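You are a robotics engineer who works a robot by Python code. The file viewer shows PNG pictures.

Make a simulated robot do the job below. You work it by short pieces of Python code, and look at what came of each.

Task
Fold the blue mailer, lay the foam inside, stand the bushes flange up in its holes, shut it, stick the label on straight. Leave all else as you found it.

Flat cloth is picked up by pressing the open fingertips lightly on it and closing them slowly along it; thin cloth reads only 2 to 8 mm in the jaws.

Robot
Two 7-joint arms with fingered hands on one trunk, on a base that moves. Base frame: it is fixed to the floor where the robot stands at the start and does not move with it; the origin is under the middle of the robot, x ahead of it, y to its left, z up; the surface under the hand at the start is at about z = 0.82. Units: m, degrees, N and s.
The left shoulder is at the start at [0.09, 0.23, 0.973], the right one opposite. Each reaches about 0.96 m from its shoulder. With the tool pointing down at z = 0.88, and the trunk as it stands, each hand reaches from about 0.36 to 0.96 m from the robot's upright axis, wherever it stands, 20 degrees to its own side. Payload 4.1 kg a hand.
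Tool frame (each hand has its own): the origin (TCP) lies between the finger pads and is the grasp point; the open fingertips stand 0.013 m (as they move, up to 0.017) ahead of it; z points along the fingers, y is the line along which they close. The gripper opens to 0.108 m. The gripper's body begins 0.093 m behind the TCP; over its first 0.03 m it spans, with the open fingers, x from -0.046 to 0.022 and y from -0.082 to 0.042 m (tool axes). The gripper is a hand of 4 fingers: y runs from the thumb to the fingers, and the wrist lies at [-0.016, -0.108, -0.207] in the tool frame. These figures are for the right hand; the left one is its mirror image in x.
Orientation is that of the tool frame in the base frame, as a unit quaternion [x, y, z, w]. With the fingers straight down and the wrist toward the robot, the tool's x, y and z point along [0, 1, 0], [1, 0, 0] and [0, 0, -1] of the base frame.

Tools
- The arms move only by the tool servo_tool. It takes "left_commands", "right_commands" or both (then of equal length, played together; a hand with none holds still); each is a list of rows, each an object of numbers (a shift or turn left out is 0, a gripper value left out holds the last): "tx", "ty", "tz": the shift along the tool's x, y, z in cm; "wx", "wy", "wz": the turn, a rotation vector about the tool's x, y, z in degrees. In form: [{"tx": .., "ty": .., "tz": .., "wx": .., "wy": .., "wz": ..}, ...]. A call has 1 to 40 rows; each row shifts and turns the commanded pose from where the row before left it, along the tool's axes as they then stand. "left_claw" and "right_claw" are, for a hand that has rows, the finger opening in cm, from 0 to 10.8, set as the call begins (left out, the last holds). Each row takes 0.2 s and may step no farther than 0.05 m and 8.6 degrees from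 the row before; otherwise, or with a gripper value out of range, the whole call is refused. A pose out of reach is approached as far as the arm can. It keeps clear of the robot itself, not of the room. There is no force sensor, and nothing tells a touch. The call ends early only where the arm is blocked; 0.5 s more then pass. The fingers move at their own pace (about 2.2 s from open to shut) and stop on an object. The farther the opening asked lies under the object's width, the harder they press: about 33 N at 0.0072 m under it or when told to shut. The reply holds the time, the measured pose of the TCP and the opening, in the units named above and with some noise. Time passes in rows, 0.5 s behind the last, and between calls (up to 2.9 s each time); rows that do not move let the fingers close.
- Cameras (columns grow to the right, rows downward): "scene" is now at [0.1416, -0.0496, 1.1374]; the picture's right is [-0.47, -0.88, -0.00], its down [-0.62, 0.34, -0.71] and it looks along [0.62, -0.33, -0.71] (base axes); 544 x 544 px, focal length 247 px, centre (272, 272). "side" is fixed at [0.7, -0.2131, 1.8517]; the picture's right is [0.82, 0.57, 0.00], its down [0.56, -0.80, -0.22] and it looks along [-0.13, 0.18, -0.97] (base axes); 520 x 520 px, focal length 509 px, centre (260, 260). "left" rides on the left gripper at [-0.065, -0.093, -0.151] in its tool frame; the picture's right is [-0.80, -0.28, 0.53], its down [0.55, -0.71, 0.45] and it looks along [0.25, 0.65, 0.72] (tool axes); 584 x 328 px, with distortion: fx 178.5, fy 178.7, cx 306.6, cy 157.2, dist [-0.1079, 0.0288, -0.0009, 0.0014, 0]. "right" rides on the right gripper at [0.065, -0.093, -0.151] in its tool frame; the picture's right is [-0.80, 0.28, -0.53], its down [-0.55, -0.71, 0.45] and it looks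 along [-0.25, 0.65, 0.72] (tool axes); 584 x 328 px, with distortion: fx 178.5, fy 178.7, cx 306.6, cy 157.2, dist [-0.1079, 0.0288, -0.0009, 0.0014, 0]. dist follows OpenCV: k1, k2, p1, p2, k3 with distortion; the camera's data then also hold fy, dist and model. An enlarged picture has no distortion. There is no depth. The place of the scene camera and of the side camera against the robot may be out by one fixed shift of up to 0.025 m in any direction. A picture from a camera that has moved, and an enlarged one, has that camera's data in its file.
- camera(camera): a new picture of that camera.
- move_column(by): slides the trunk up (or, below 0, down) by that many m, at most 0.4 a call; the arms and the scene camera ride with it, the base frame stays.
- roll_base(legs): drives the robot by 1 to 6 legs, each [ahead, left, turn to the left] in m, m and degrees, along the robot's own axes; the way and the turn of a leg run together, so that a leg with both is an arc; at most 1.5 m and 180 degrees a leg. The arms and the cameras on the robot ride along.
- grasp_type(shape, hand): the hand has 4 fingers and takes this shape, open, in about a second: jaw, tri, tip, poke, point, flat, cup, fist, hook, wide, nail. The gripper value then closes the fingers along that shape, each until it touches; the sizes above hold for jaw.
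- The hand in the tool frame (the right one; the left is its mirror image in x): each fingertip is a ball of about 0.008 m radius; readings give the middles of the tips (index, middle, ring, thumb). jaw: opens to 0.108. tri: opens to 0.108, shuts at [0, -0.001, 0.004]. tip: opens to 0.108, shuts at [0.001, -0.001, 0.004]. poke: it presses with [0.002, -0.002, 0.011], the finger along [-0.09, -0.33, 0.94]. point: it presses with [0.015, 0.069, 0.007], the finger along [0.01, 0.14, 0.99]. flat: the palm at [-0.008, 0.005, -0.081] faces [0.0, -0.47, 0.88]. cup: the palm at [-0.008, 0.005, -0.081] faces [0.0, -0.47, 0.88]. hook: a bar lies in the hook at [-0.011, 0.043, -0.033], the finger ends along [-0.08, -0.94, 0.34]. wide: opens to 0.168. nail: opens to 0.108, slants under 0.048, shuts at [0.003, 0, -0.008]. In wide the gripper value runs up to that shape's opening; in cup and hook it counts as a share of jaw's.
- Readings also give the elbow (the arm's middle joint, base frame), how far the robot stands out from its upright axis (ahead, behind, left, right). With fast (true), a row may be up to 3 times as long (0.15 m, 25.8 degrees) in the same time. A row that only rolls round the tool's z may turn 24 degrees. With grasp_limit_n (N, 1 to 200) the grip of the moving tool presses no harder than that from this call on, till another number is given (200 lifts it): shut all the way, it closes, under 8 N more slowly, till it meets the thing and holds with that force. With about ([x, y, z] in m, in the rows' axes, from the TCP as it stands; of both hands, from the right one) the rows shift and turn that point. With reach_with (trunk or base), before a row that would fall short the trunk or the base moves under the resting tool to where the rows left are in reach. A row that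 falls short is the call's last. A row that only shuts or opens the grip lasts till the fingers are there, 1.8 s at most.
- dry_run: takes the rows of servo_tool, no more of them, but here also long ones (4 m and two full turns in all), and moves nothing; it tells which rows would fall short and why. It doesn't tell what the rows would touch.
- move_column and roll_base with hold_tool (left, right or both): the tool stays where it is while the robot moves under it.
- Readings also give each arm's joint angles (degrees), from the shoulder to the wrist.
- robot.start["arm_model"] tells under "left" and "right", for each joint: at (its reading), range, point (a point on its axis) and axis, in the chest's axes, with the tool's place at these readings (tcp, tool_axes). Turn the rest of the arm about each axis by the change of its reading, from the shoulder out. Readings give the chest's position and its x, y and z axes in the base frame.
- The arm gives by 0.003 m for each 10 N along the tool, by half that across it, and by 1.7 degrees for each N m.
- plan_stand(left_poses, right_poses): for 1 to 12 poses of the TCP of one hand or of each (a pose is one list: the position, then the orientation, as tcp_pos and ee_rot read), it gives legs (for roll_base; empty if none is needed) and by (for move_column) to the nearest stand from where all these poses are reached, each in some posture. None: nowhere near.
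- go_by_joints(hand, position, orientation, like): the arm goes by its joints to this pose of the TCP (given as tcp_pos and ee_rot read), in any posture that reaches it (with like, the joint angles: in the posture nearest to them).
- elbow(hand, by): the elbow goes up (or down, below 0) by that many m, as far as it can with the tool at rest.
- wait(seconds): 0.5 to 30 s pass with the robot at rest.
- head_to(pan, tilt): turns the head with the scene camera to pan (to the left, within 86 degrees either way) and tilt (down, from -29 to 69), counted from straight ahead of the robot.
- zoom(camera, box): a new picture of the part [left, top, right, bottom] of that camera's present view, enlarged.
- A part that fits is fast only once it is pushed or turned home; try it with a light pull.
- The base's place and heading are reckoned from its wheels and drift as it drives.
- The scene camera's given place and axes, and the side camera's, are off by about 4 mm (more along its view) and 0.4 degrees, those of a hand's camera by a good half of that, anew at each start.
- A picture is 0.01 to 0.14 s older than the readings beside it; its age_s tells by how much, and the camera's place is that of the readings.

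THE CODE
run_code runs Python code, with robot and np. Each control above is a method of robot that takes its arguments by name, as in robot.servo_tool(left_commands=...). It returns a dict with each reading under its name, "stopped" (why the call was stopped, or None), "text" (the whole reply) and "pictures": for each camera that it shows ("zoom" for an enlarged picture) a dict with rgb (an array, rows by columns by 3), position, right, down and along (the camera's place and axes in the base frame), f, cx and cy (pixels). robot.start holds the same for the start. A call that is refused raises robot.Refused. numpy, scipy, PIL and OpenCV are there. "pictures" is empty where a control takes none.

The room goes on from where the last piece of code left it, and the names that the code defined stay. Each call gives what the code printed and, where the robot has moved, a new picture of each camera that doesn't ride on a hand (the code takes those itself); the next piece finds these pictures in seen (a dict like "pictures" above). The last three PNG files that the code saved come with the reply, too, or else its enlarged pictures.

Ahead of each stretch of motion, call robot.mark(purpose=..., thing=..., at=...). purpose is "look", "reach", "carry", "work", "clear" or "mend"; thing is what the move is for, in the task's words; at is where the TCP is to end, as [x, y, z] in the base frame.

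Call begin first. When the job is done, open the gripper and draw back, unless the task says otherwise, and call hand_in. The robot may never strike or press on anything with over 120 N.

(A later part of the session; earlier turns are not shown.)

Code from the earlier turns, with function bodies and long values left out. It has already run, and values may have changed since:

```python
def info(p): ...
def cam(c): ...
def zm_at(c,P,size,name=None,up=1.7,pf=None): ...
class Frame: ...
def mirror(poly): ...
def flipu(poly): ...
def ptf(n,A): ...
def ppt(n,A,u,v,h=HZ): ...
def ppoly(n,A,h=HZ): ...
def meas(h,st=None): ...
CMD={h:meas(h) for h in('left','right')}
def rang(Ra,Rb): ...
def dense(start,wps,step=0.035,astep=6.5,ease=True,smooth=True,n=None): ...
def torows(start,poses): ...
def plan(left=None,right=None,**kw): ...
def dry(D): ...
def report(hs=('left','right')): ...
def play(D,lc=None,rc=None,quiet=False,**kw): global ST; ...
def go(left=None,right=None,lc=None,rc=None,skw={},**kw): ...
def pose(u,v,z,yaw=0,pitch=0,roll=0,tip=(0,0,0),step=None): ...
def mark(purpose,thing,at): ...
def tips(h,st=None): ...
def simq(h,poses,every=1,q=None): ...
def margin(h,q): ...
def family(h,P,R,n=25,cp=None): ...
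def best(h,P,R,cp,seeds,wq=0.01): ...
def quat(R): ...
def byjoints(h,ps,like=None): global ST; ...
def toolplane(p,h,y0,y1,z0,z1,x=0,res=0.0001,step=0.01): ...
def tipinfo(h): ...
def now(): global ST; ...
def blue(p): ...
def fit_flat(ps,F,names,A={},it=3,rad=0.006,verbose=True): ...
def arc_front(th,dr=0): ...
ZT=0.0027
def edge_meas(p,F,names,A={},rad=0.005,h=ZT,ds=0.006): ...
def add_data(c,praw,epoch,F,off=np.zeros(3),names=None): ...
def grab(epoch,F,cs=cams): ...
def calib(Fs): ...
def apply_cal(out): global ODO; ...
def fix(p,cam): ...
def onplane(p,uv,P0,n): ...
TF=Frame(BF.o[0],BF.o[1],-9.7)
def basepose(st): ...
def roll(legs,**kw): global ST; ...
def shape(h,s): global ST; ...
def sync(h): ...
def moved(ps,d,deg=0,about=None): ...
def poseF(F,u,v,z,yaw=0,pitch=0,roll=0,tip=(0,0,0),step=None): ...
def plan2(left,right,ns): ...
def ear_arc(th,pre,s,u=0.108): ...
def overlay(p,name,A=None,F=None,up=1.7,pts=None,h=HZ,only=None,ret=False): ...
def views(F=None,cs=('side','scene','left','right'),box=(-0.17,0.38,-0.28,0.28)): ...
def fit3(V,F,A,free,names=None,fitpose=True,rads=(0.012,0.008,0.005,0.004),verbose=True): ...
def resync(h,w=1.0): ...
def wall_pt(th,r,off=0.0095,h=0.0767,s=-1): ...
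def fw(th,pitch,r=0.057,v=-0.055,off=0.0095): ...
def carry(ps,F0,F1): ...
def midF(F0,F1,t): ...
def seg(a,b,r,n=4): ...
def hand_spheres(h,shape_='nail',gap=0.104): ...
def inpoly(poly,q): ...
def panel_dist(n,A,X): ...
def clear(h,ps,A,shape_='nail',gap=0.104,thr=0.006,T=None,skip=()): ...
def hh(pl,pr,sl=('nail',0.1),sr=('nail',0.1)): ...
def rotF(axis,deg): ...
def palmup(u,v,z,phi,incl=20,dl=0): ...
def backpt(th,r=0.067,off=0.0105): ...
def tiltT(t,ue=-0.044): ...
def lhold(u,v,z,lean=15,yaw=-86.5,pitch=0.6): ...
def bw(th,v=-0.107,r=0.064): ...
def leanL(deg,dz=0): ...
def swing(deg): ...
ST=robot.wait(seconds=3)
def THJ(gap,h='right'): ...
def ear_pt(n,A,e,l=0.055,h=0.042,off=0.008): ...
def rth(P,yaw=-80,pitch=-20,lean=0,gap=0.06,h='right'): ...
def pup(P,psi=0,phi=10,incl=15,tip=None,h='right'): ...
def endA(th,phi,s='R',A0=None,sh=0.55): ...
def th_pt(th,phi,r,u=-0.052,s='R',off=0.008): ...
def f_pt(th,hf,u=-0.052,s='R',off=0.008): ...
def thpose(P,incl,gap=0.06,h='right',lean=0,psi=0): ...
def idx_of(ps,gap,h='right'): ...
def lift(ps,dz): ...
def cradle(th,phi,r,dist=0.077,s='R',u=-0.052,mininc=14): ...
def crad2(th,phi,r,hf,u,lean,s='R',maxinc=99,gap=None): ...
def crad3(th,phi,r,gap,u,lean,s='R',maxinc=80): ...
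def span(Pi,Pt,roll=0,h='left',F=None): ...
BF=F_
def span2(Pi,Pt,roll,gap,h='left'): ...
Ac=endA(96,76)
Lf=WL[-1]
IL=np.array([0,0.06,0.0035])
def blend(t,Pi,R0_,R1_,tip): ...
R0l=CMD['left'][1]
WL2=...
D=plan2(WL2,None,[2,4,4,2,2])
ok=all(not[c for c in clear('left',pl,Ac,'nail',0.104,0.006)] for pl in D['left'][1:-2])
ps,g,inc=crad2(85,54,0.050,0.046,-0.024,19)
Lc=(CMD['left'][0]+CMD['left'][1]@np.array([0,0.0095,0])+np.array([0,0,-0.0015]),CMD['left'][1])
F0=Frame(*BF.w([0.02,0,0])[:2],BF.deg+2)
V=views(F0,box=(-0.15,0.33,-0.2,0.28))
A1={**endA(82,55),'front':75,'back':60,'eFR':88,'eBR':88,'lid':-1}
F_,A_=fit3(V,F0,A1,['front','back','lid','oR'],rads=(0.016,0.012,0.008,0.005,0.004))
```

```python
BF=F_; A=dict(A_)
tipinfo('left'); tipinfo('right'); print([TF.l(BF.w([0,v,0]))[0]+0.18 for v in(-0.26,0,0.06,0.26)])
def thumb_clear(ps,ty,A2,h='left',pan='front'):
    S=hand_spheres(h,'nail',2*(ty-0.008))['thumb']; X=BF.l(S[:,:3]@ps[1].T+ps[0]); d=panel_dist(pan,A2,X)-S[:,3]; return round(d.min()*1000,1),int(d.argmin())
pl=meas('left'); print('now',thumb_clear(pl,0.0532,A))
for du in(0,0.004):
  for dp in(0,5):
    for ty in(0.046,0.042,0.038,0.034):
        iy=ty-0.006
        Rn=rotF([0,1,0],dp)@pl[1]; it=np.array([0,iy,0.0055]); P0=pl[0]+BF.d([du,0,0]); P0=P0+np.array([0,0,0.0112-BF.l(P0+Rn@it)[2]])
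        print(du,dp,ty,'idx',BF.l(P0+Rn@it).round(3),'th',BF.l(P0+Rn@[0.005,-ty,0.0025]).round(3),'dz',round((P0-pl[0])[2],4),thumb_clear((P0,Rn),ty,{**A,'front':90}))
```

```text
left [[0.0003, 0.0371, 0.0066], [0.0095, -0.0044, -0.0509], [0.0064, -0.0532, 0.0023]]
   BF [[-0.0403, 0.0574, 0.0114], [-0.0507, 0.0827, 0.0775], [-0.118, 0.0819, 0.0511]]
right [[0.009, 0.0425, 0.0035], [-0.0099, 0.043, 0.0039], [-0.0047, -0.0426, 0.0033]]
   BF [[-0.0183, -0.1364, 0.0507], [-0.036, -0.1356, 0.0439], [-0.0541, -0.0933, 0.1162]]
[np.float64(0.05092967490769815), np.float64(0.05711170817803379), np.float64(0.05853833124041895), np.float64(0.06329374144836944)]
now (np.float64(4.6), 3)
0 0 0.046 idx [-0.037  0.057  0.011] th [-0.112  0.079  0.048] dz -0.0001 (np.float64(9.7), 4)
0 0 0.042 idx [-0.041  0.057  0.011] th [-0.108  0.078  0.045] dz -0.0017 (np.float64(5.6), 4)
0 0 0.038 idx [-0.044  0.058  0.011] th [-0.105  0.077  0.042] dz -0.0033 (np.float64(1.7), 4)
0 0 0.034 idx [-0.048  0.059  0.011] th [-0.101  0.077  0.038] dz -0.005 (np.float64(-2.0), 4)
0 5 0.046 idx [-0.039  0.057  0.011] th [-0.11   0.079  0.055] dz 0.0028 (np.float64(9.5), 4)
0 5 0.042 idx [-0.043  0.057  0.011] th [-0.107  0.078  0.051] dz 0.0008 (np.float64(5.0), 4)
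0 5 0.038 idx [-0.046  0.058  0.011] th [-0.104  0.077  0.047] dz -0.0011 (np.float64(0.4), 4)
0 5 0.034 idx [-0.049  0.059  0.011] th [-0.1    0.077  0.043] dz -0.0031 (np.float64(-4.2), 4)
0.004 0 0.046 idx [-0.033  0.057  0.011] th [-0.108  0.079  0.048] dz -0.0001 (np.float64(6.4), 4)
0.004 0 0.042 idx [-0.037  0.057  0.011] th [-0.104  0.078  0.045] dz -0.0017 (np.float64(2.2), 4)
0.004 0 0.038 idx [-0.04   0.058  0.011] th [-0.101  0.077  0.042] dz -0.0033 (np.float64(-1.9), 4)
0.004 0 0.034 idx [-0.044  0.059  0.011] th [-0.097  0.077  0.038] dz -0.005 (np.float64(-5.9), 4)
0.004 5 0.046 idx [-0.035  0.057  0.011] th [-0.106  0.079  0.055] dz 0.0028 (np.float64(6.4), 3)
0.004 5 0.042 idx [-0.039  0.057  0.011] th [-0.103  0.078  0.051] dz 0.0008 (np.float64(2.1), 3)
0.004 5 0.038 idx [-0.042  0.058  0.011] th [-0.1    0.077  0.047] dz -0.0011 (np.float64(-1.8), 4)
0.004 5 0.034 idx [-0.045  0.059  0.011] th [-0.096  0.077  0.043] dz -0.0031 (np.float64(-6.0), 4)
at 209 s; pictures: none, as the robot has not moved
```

```python
Lc=lift(CMD['left'],-0.003); mark('work','mailer: front wall',Lc[0])
play(plan2([Lc],None,[1]),quiet=True)
Lc=lift(CMD['left'],-0.002)
play(plan2([Lc,Lc],None,[1,2]),lc=6.3)
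tipinfo('left'); tipinfo('right')
V=views(box=(-0.15,0.33,-0.2,0.28))
F_,A_=fit3(V,BF,{**A,'front':86},['front','back','lid','oR'])
overlay(zm_at('side',BF.w([0.0,-0.02,0.04]),0.34),'a.png',A_,F_,h=ZT); overlay(zm_at('scene',BF.w([0.0,-0.02,0.04]),0.34),'b.png',A_,F_,h=ZT); zm_at('left',BF.w([-0.02,-0.06,0.04]),0.24,'c.png')
```

```text
t 211.6 rows 3
left BF [-0.0676  0.0661  0.0257] err mm [0.7 0.7 3.7] deg [-0.4 -0.1 -0.3] gap 0.0604 nail q [22.4, 33.5, -57.0, 113.9, 32.0, -78.7, 63.0] elbow [-0.27  0.41  0.24]
left [[0.0003, 0.0344, -0.0012], [0.0095, -0.0044, -0.0509], [0.0029, -0.0382, -0.0027]]
   BF [[-0.0365, 0.0598, 0.0123], [-0.0476, 0.0832, 0.0705], [-0.0999, 0.0767, 0.0435]]
right [[0.0092, 0.0412, 0.004], [-0.0099, 0.0422, 0.0045], [-0.0047, -0.0426, 0.0033]]
   BF [[-0.018, -0.1343, 0.0529], [-0.0357, -0.1338, 0.0456], [-0.0536, -0.0927, 0.1178]]
pose [ 0.3904 -0.1544] -14.81 vs BF [0.0102 0.0044] mad 0.73 {'front': (np.float64(73.8), 42), 'back': (np.float64(63.3), 12), 'lid': (np.float64(-2.6), 1), 'oR': (np.float64(77.5), 62)}
at 212 s; pictures: scene, side, a.png, b.png, c.png
```

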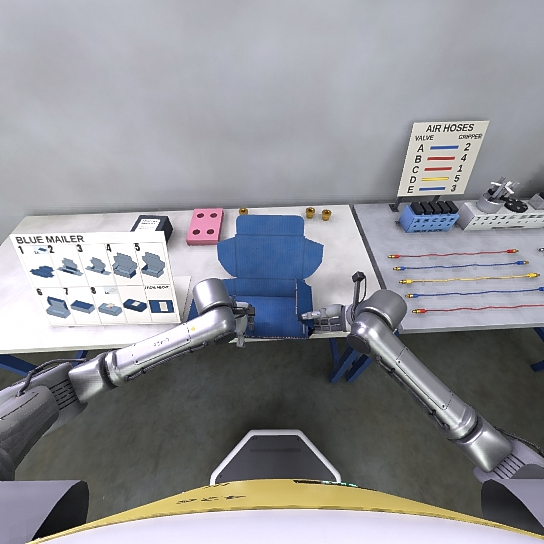

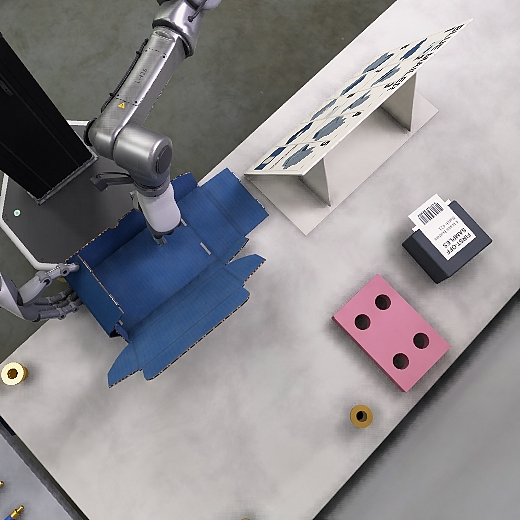

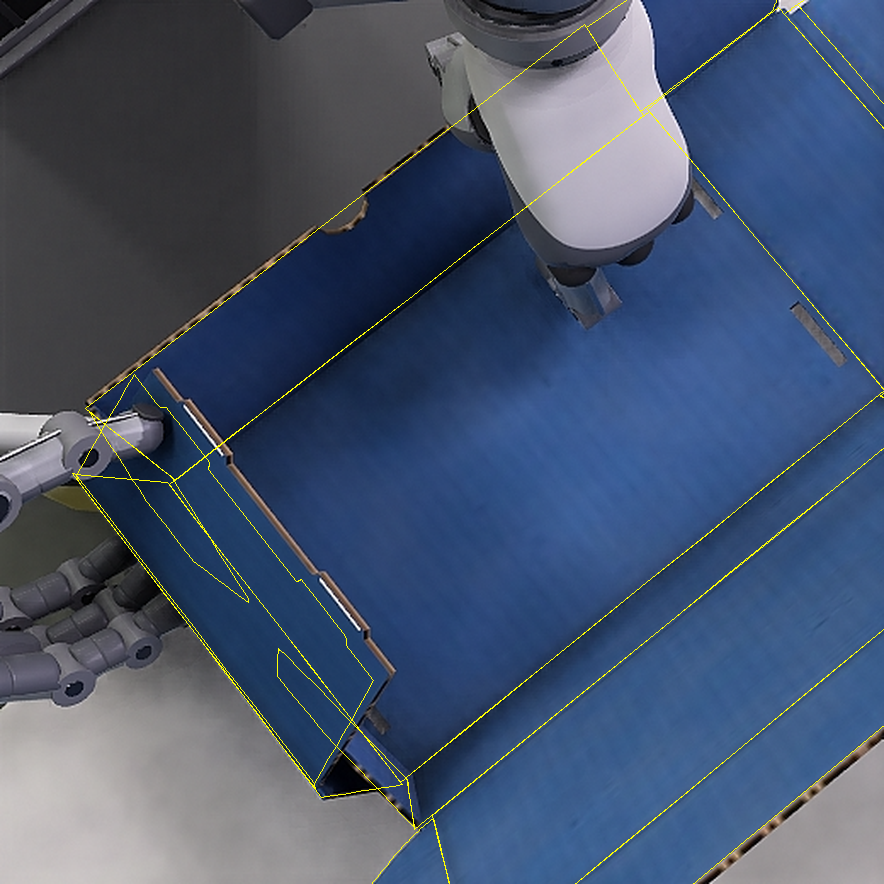

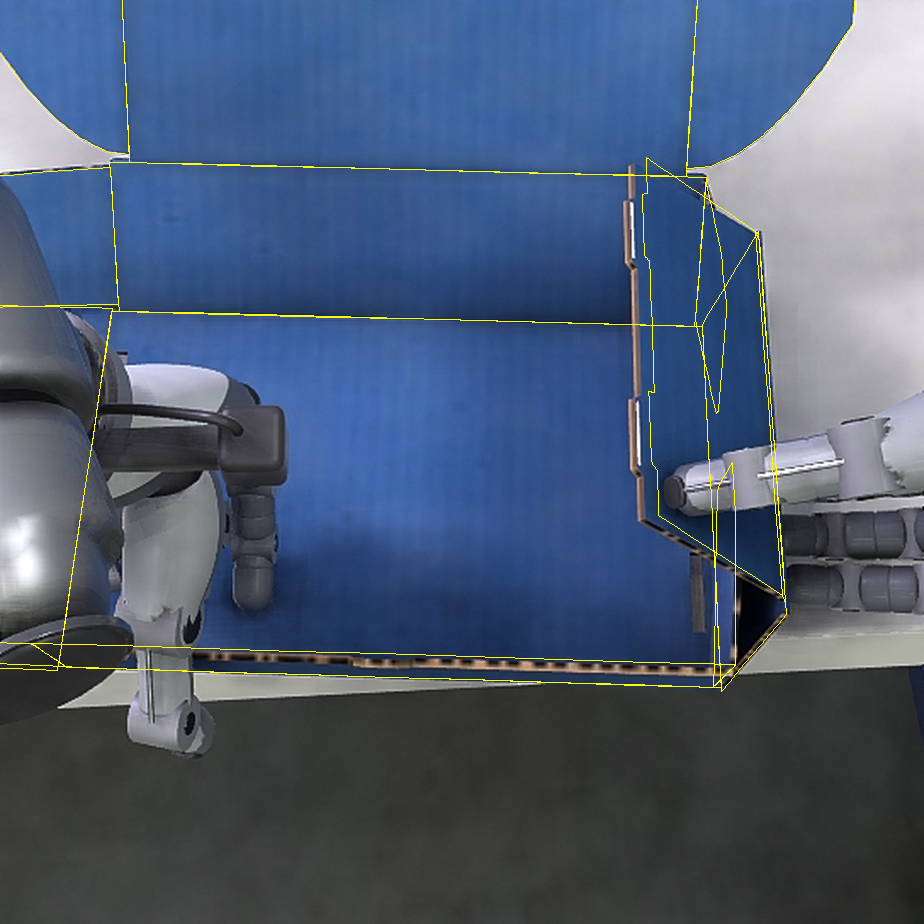

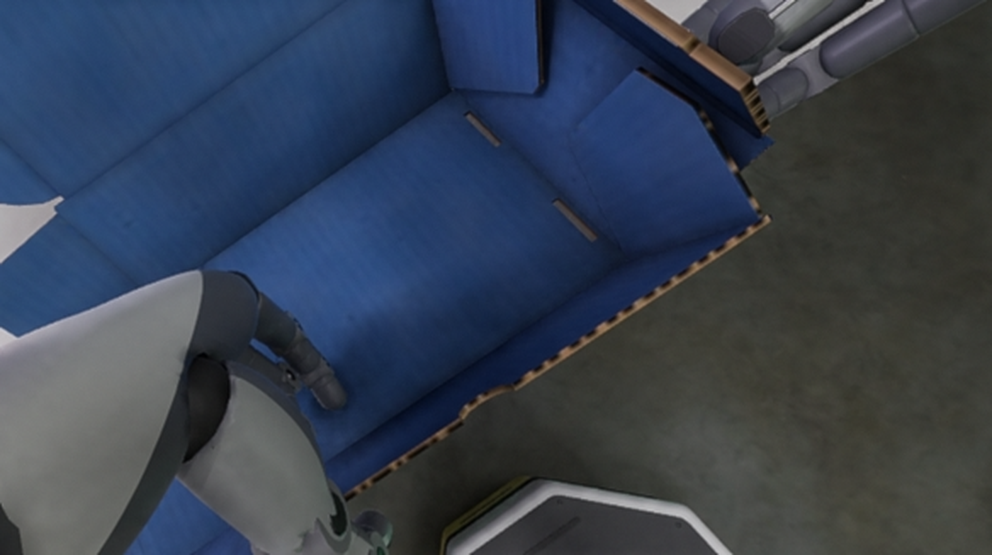

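```python
BF=F_; A={**A_,'sR':33,'iR':28}
tipinfo('left'); tipinfo('right'); print([round(TF.l(BF.w([0,v,0]))[0]+0.18,4) for v in(-0.26,0,0.06,0.26)])
pl=meas('left'); ti=np.array(ST['left_fingertips'][0]); tt=np.array(ST['left_fingertips'][3])
TS=np.array(seg(tt,tt+[0,-0.016,-0.021],0.0085,4)+seg(tt+[0,-0.016,-0.021],(0,-0.047,-0.058),0.011)+seg((0,-0.047,-0.058),(-0.005,-0.04,-0.105),0.015),float)
p=cam('scene'); overlay(zm_at('scene',BF.w([-0.06,0.06,0.04]),0.2),'a.png',A,BF,h=ZT,pts=TS[:,:3]@pl[1].T+pl[0])
overlay(zm_at('left',BF.w([-0.08,0.06,0.05]),0.16),'b.png',A,BF,h=ZT,pts=TS[:,:3]@pl[1].T+pl[0])
def about_idx(ps,yaw,dp=0):
    Pi=ps[0]+ps[1]@ti; Rn=rotF([0,1,0],dp)@rotF([0,0,1],yaw)@ps[1]; return (Pi-Rn@ti,Rn)
for yaw in(0,-15,-25,-30,-35,-40):
    for dp in(0,6):
        ps=about_idx(pl,yaw,dp); X=BF.l(TS[:,:3]@ps[1].T+ps[0]); f=lambda a:(panel_dist('front',{**A,'front':a},X)-TS[:,3]).min()
        angs=np.arange(105,55,-0.5); k=[a for a in angs if f(a)<0]
        print(yaw,dp,X[0].round(3),k[0] if k else None)
```

```text
left [[0.0003, 0.0344, -0.0012], [0.0095, -0.0044, -0.0509], [0.0029, -0.0382, -0.0027]]
   BF [[-0.0502, 0.0523, 0.0123], [-0.0628, 0.0748, 0.0705], [-0.1146, 0.0649, 0.0435]]
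right [[0.0092, 0.0412, 0.004], [-0.0099, 0.0422, 0.0045], [-0.0047, -0.0426, 0.0033]]
   BF [[-0.0191, -0.1403, 0.0529], [-0.0368, -0.1409, 0.0456], [-0.0573, -0.101, 0.1178]]
[np.float64(0.0442), np.float64(0.0674), np.float64(0.0727), np.float64(0.0905)]
0 0 [-0.115  0.065  0.044] 63.0
0 6 [-0.111  0.065  0.05 ] 68.5
-15 0 [-0.109  0.081  0.044] 70.5
-15 6 [-0.106  0.081  0.049] 74.5
-25 0 [-0.103  0.091  0.044] 80.0
-25 6 [-0.1    0.091  0.049] 82.0
-30 0 [-0.1    0.095  0.044] 84.0
-30 6 [-0.096  0.095  0.048] 85.5
-35 0 [-0.096  0.1    0.044] 88.0
-35 6 [-0.092  0.1    0.048] 89.5
-40 0 [-0.091  0.103  0.044] 92.0
-40 6 [-0.088  0.103  0.048] 94.5
at 212 s; pictures: a.png, b.png
```

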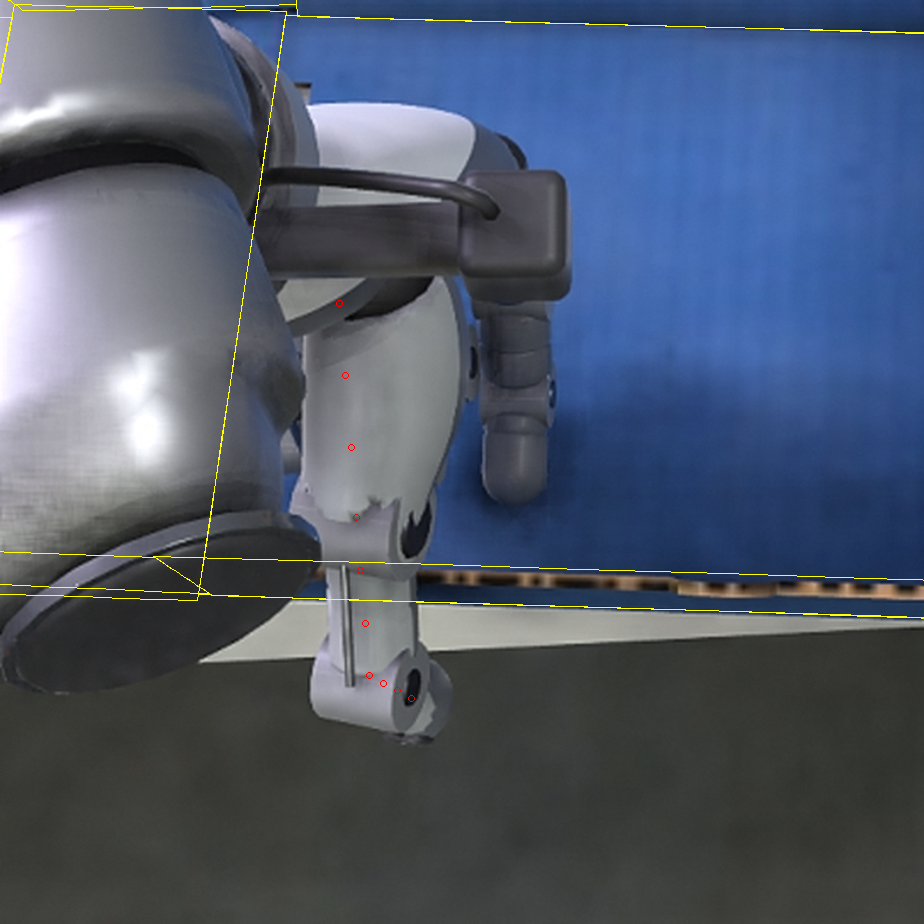

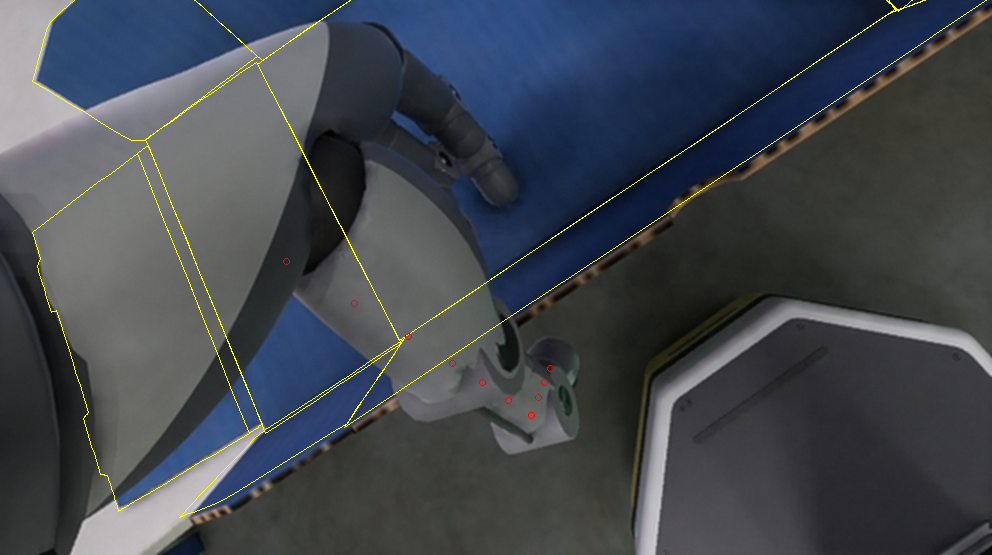

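```python
c0=lift(CMD['left'],-0.004)
Pi_w=pl[0]+pl[1]@ti
def yaw_cmd(ps,yaw):
    Rz=rotF([0,0,1],yaw); return (Pi_w+Rz@(ps[0]-Pi_w),Rz@ps[1])
ps,g,inc=crad2(83,52,0.050,0.046,-0.024,19); print(g,inc)
mark('work','mailer: front wall',yaw_cmd(c0,-32)[0])
play(plan2([c0,yaw_cmd(c0,-16),yaw_cmd(c0,-32)],[CMD['right'],((CMD['right'][0]+ps[0])/2,ps[1]),ps],[1,3,3]))
tipinfo('left'); tipinfo('right')
V=views(box=(-0.15,0.33,-0.2,0.28))
F_,A_=fit3(V,BF,{**A,'front':82,'oR':82},['front','back','lid','oR'])
overlay(zm_at('side',BF.w([0.0,-0.02,0.04]),0.34),'a.png',A_,F_,h=ZT); overlay(zm_at('scene',BF.w([0.0,-0.02,0.04]),0.34),'b.png',A_,F_,h=ZT); zm_at('left',BF.w([-0.02,-0.06,0.04]),0.24,'c.png')
```

```text
0.07035245069793708 26.1614551102709
t 213.5 rows 7
left BF [-0.0753  0.0717  0.0244] err mm [ 0.3 -0.5  6.4] deg [-1.   0.1  0. ] gap 0.0614 nail q [31.9, 38.0, -62.7, 110.0, 48.6, -71.4, 32.4] elbow [-0.26  0.4   0.29]
right BF [-0.0086 -0.1217  0.086 ] err mm [-0.2 -0.9 -0.3] deg [-0.  -0.1  0. ] gap 0.0691 jaw q [6.3, 27.0, -31.6, 118.3, 34.3, -75.1, 130.5] elbow [-0.37 -0.43  0.2 ]
left [[-0.0003, 0.0351, -0.0007], [0.0095, -0.0044, -0.0509], [0.0035, -0.0401, -0.0018]]
   BF [[-0.0509, 0.0504, 0.0107], [-0.05, 0.0775, 0.0694], [-0.1002, 0.0982, 0.0417]]
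right [[0.0088, 0.043, 0.0042], [-0.01, 0.0425, 0.0047], [-0.0047, -0.0426, 0.0033]]
   BF [[0.0129, -0.1369, 0.0506], [-0.005, -0.1363, 0.0447], [-0.025, -0.0999, 0.1192]]
pose [ 0.3912 -0.1541] -14.77 vs BF [0.0007 0.0006] mad 0.63 {'front': (np.float64(84.7), 58), 'back': (np.float64(63.4), 16), 'lid': (np.float64(-2.8), 3), 'oR': (np.float64(81.0), 80)}
at 214 s; pictures: scene, side, a.png, b.png, c.png
```

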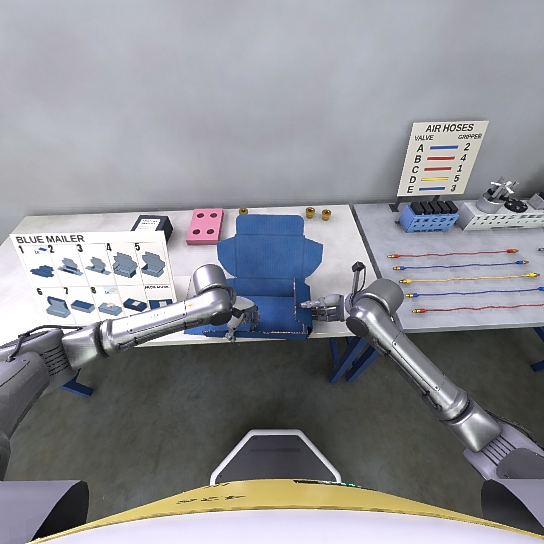

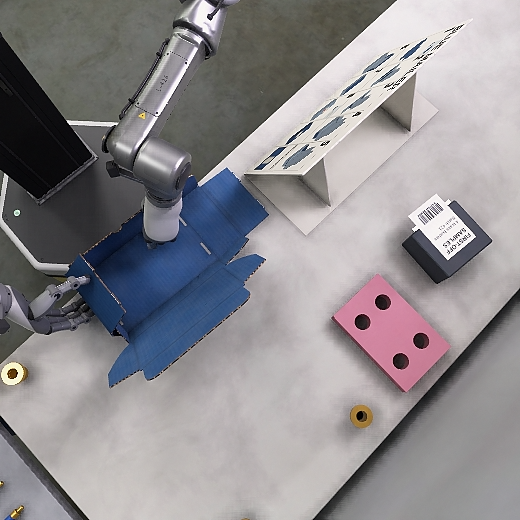

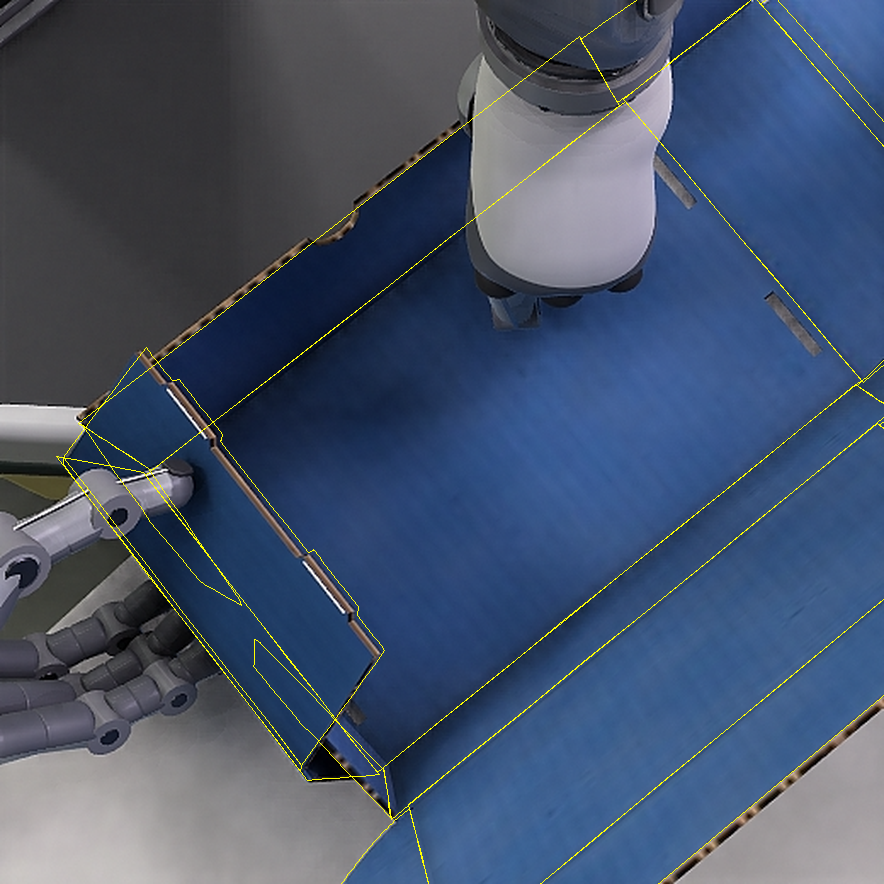

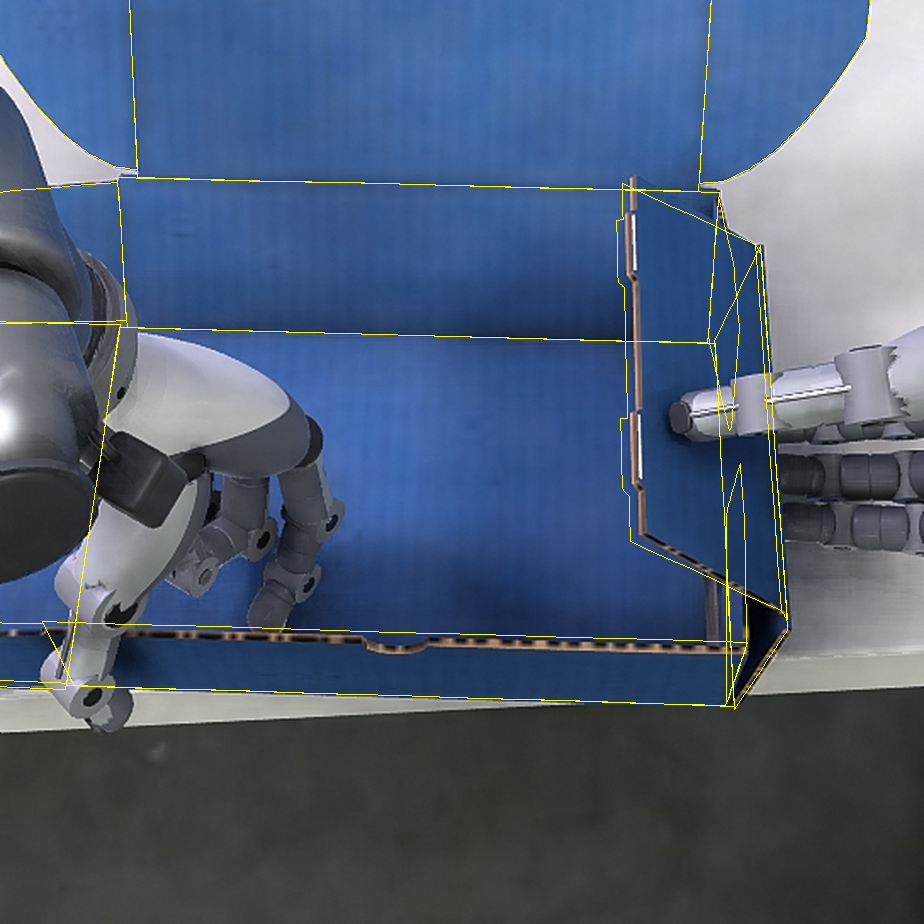

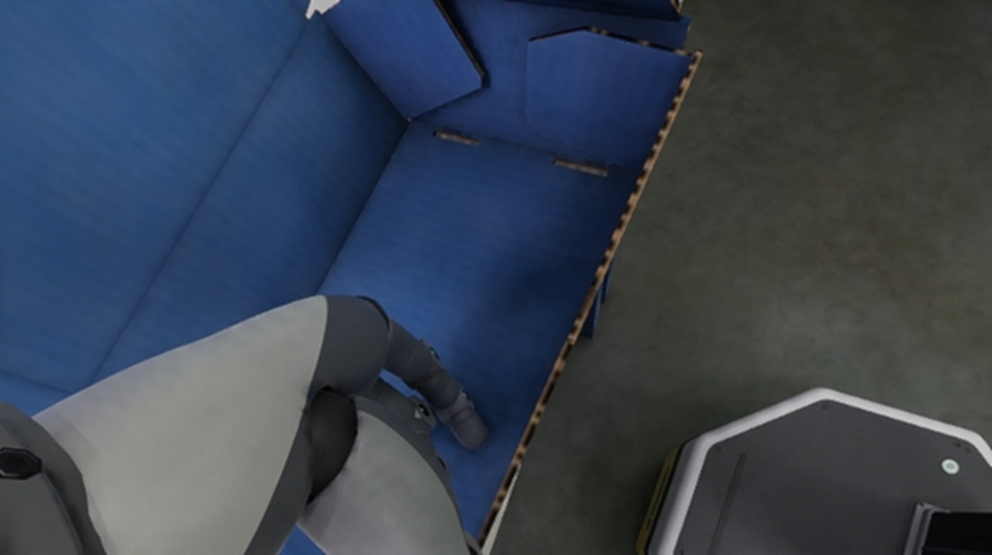

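```python
BF=F_; A=dict(A_)
WR=[crad2(88,54,0.049,0.048,-0.022,19)[0],crad3(88,72,0.047,0.062,-0.022,20),crad3(88,90,0.046,0.060,-0.021,21),crad3(88,106,0.045,0.057,-0.020,22)]
l36=yaw_cmd(c0,-36)
mark('work','mailer: right inner panel',WR[-1][0])
play(plan2([l36]*4,WR,[2,2,2,2]),rc=5.8)
tipinfo('left'); tipinfo('right')
zm_at('side',BF.w([0.0,-0.10,0.04]),0.25,'a.png'); zm_at('scene',BF.w([0.0,-0.10,0.04]),0.25,'b.png'); zm_at('left',BF.w([0.0,-0.09,0.04]),0.2,'c.png')
```

```text
72 hf 0.048 g 0.062 inc 44
90 hf 0.043 g 0.06 inc 53
106 hf 0.036 g 0.057 inc 57
t 215.6 rows 8
left BF [-0.0754  0.0728  0.0264] err mm [-0.6 -0.5  8.4] deg [-1.5  0.3  0.4] gap 0.0617 nail q [33.0, 38.2, -63.4, 109.3, 50.8, -70.7, 27.9] elbow [-0.25  0.4   0.29]
right BF [-0.0113 -0.1022  0.0644] err mm [-0.   1.5  4.4] deg [1.  0.3 0.1] gap 0.0499 jaw q [13.0, 18.4, -48.5, 113.3, 1.6, -97.4, 146.8] elbow [-0.33 -0.37  0.18]
left [[-0.0003, 0.038, -0.0006], [0.0095, -0.0044, -0.0509], [0.0038, -0.0406, -0.0011]]
   BF [[-0.0508, 0.0479, 0.0118], [-0.0501, 0.077, 0.0716], [-0.0988, 0.1019, 0.0428]]
right [[0.0092, 0.0308, 0.004], [-0.0106, 0.032, 0.0042], [-0.003, -0.0349, 0.0037]]
   BF [[0.0048, -0.1256, 0.0489], [-0.0132, -0.1264, 0.0407], [-0.0202, -0.0711, 0.0784]]
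at 216 s; pictures: scene, side, a.png, b.png, c.png
```

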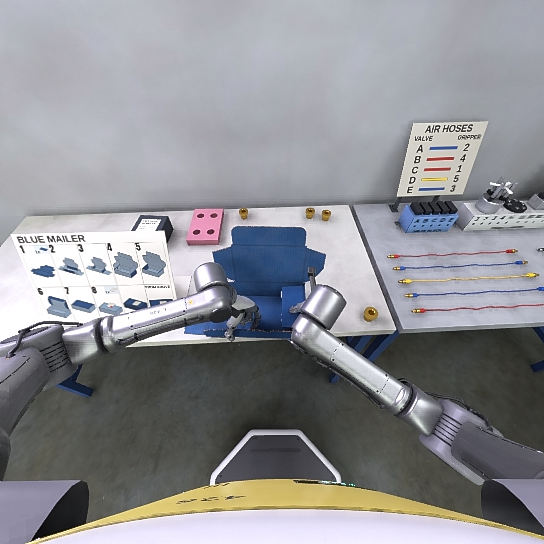

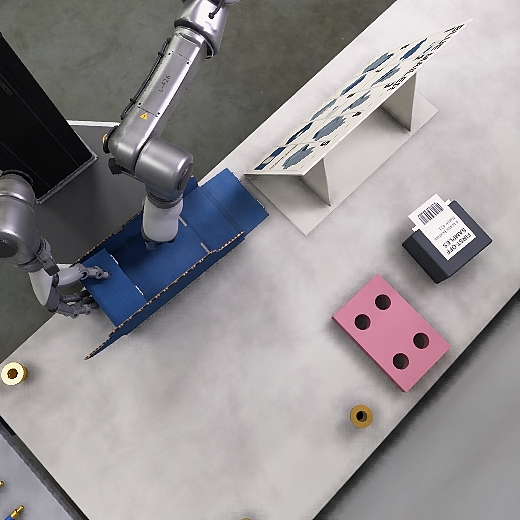

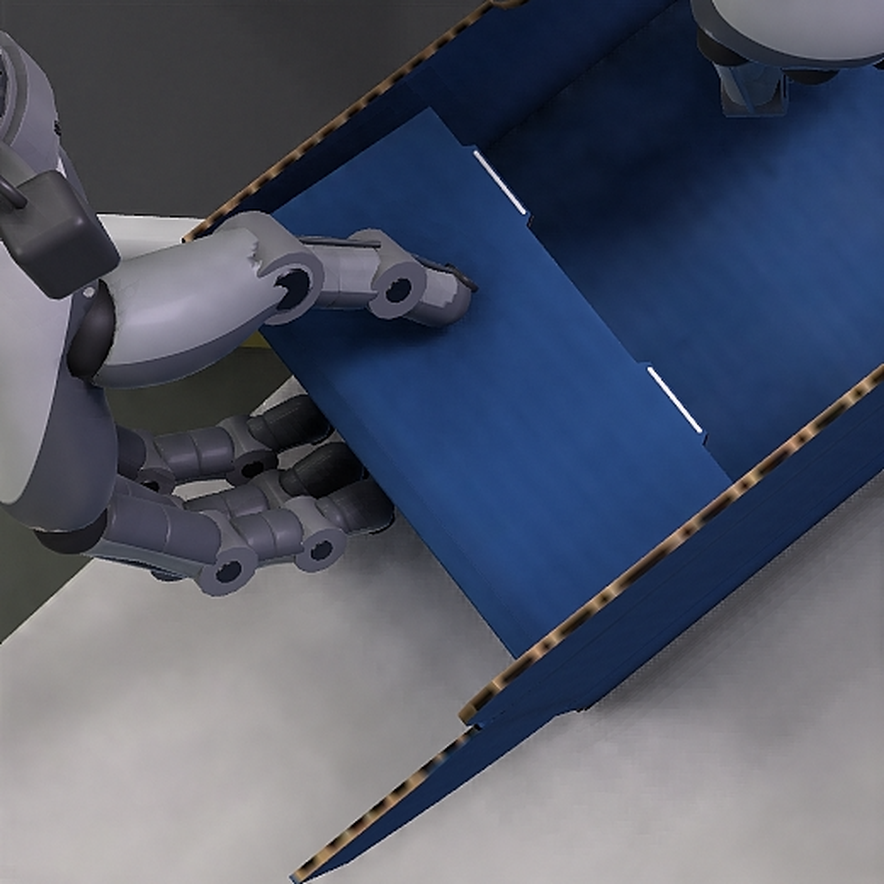

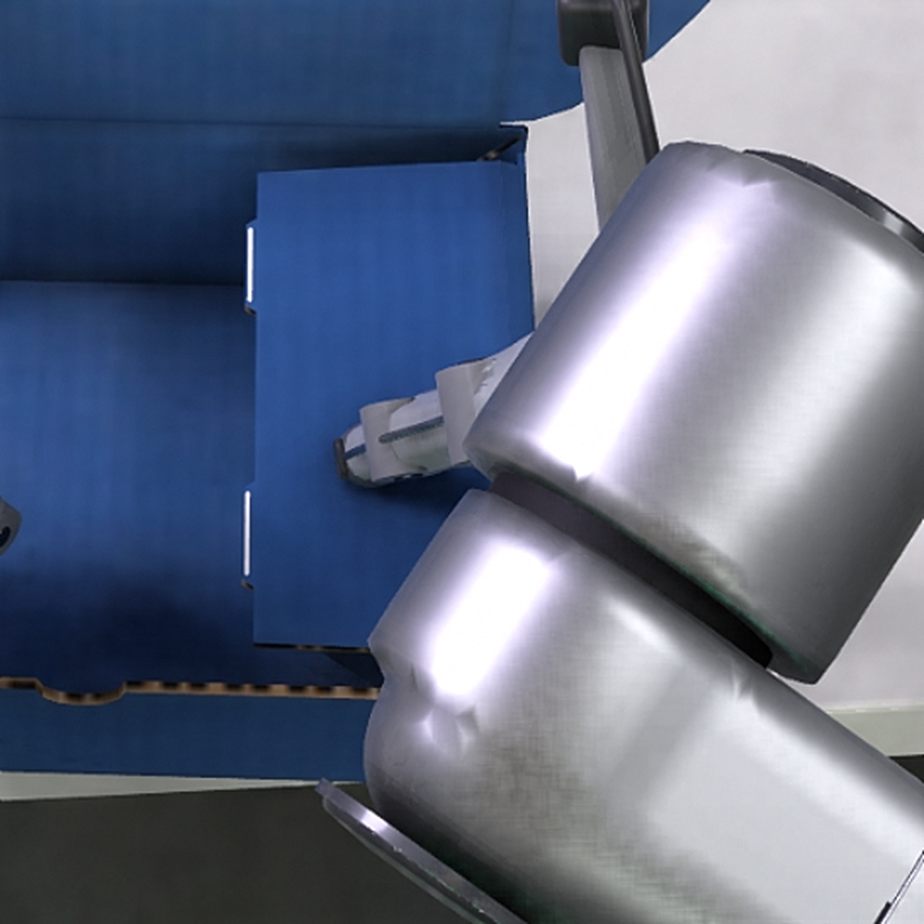

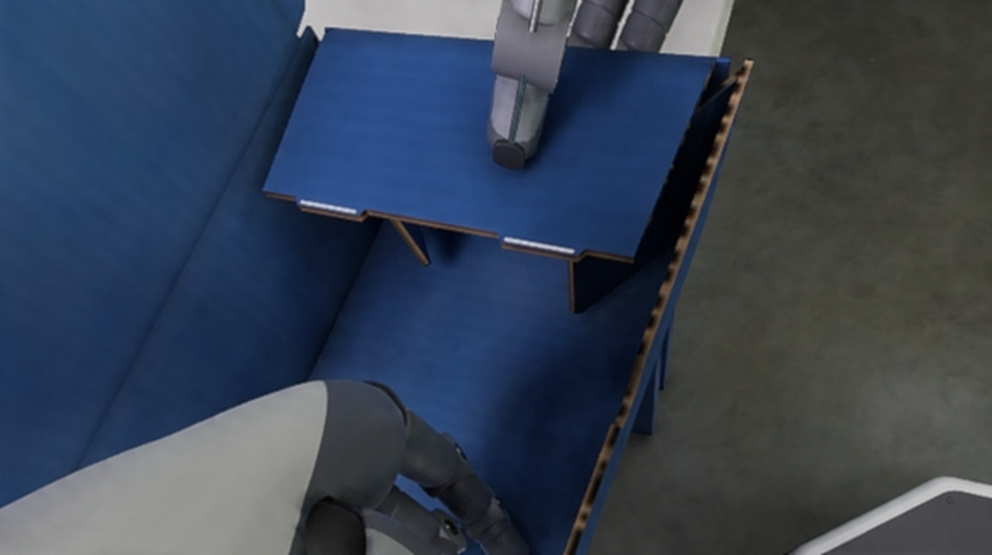

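```python
ps,g,inc=crad2(84,52,0.050,0.046,-0.022,19); print(g,inc)
mid=crad2(80,88,0.047,0.044,-0.021,21)[0]
mark('mend','mailer: right inner panel',ps[0])
go(right=[mid,ps],rc=7.0,astep=7.5)
tipinfo('left'); tipinfo('right')
V=views(box=(-0.15,0.33,-0.2,0.28))
F_,A_=fit3(V,BF,{**A,'front':87,'oR':84,'sR':30,'iR':24},['front','back','lid','oR'])
overlay(zm_at('scene',BF.w([0.0,-0.10,0.04]),0.25),'b.png',A_,F_,h=ZT); zm_at('left',BF.w([0.0,-0.09,0.04]),0.2,'c.png'); zm_at('side',BF.w([0.0,-0.10,0.04]),0.25,'a.png')
```

```text
0.07028475745739109 27.129521538503035
t 217.3 rows 6
right BF [-0.0058 -0.1198  0.0851] err mm [ 0.8 -0.4 -1.2] deg [ 0.1  0.2 -0.2] gap 0.066 jaw q [7.0, 27.4, -33.0, 118.0, 32.9, -74.7, 132.1] elbow [-0.37 -0.44  0.2 ]
left [[-0.0003, 0.038, -0.0006], [0.0095, -0.0044, -0.0509], [0.0033, -0.0393, -0.0022]]
   BF [[-0.0494, 0.0484, 0.0116], [-0.0488, 0.0776, 0.0714], [-0.0965, 0.1012, 0.0431]]
right [[0.0089, 0.0412, 0.0039], [-0.0096, 0.0419, 0.0037], [-0.0041, -0.0391, 0.0026]]
   BF [[0.0153, -0.1351, 0.0517], [-0.002, -0.1355, 0.0451], [-0.0207, -0.0997, 0.1155]]
pose [ 0.3919 -0.1545] -14.62 vs BF [ 0.0008 -0.0002] mad 0.73 {'front': (np.float64(85.7), 57), 'back': (np.float64(71.0), 13), 'lid': (np.float64(-1.9), 6), 'oR': (np.float64(84.6), 79)}
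at 217 s; pictures: scene, side, b.png, c.png, a.png
```

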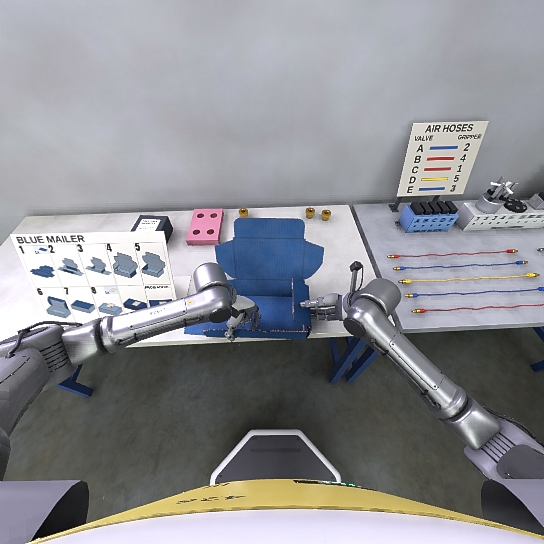

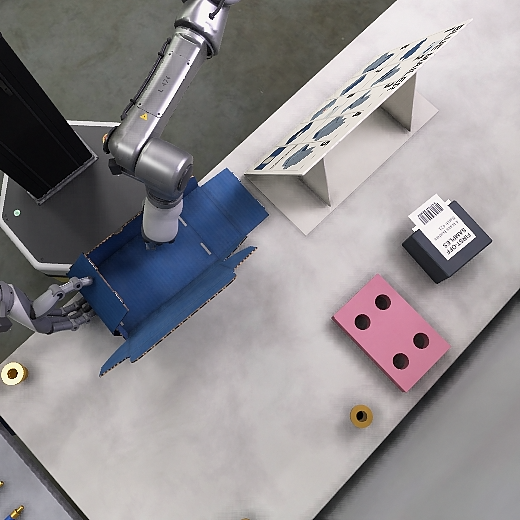

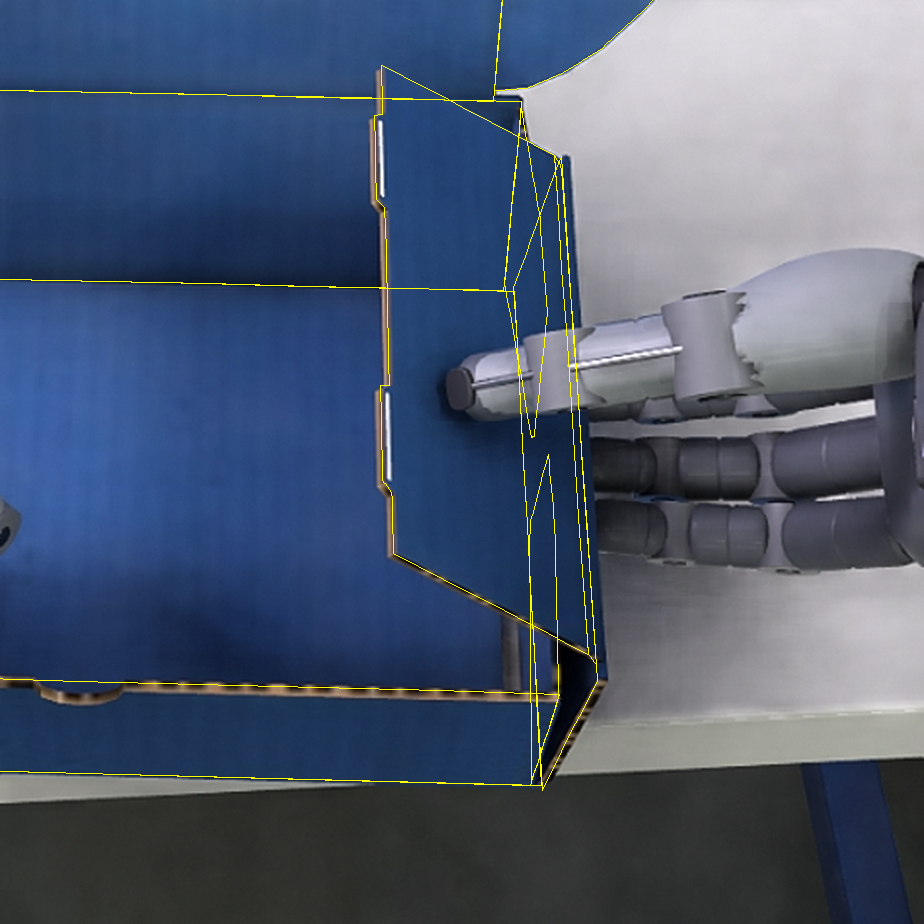

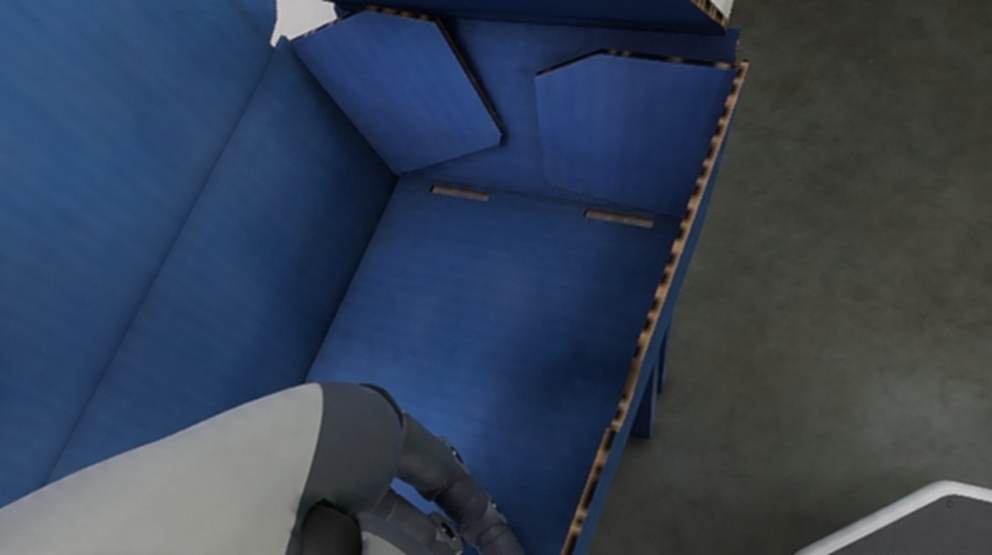

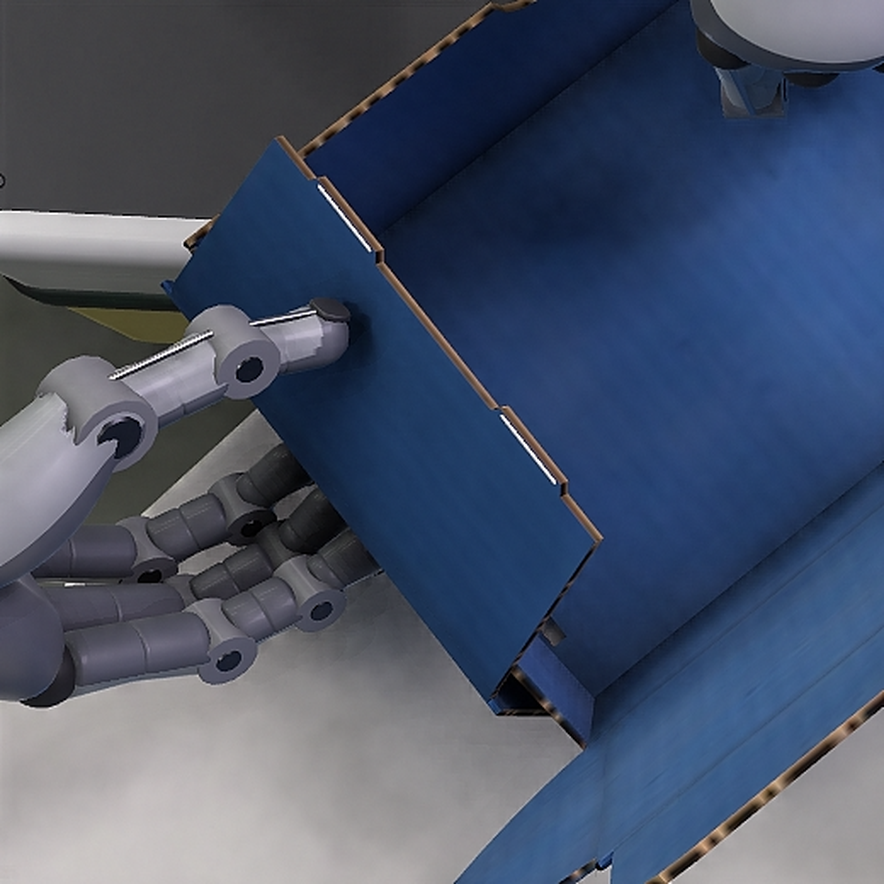

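```python
BF=F_; A=dict(A_)
def crad4(th,phi,r,gap,vf,u,lean,s='R'):
    sv=-1 if s=='R' else 1; h='right' if s=='R' else 'left'
    P=th_pt(th,phi,r,u,s); inc=np.degrees(np.arcsin(min(1,abs(sv*vf-P[1])/(gap+0.016)))); ps=thpose(P,inc,gap,h,lean)
    print(phi,P.round(3),'inc',round(inc),'idx',idx_of(ps,gap,h).round(3)); return ps
WR=[crad4(88,66,0.050,0.07,0.137,-0.022,20),crad4(89,86,0.049,0.07,0.141,-0.021,21),crad4(89,106,0.048,0.07,0.143,-0.020,22)]
l40=yaw_cmd(c0,-39.5)
mark('work','mailer: right inner panel',WR[-1][0])
play(plan2([l40]*3,WR,[3,2,2]))
tipinfo('left'); tipinfo('right')
zm_at('side',BF.w([0.0,-0.10,0.04]),0.25,'a.png'); zm_at('scene',BF.w([0.0,-0.10,0.04]),0.25,'b.png'); zm_at('left',BF.w([0.0,-0.09,0.04]),0.2,'c.png')
```

```text
66 [-0.022 -0.079  0.109] inc 42 idx [ 0.012 -0.136  0.053]
86 [-0.021 -0.069  0.091] inc 56 idx [ 0.008 -0.14   0.051]
106 [-0.02  -0.067  0.073] inc 61 idx [ 0.007 -0.142  0.039]
t 219.2 rows 7
left BF [-0.0738  0.0745  0.025 ] err mm [ 0.2 -0.8  7. ] deg [-1.2  0.1  0.2] gap 0.0619 nail q [34.3, 38.1, -63.9, 108.6, 52.7, -70.8, 24.7] elbow [-0.25  0.4   0.29]
right BF [-0.0118 -0.1062  0.0629] err mm [-1.9  0.2  4.8] deg [ 1.5 -0.1  0.3] gap 0.0727 jaw q [14.9, 18.3, -50.4, 112.0, 0.9, -100.6, 148.6] elbow [-0.32 -0.36  0.19]
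left [[-0.0003, 0.038, -0.0006], [0.0095, -0.0044, -0.0509], [0.0042, -0.04, -0.0021]]
   BF [[-0.0508, 0.0481, 0.0102], [-0.0481, 0.0769, 0.0701], [-0.0943, 0.1046, 0.0422]]
right [[0.0085, 0.0431, 0.0036], [-0.009, 0.0435, 0.0043], [-0.005, -0.0477, 0.0022]]
   BF [[0.0051, -0.1418, 0.0431], [-0.0108, -0.1417, 0.0359], [-0.0244, -0.0638, 0.0815]]
at 220 s; pictures: scene, side, a.png, b.png, c.png
```

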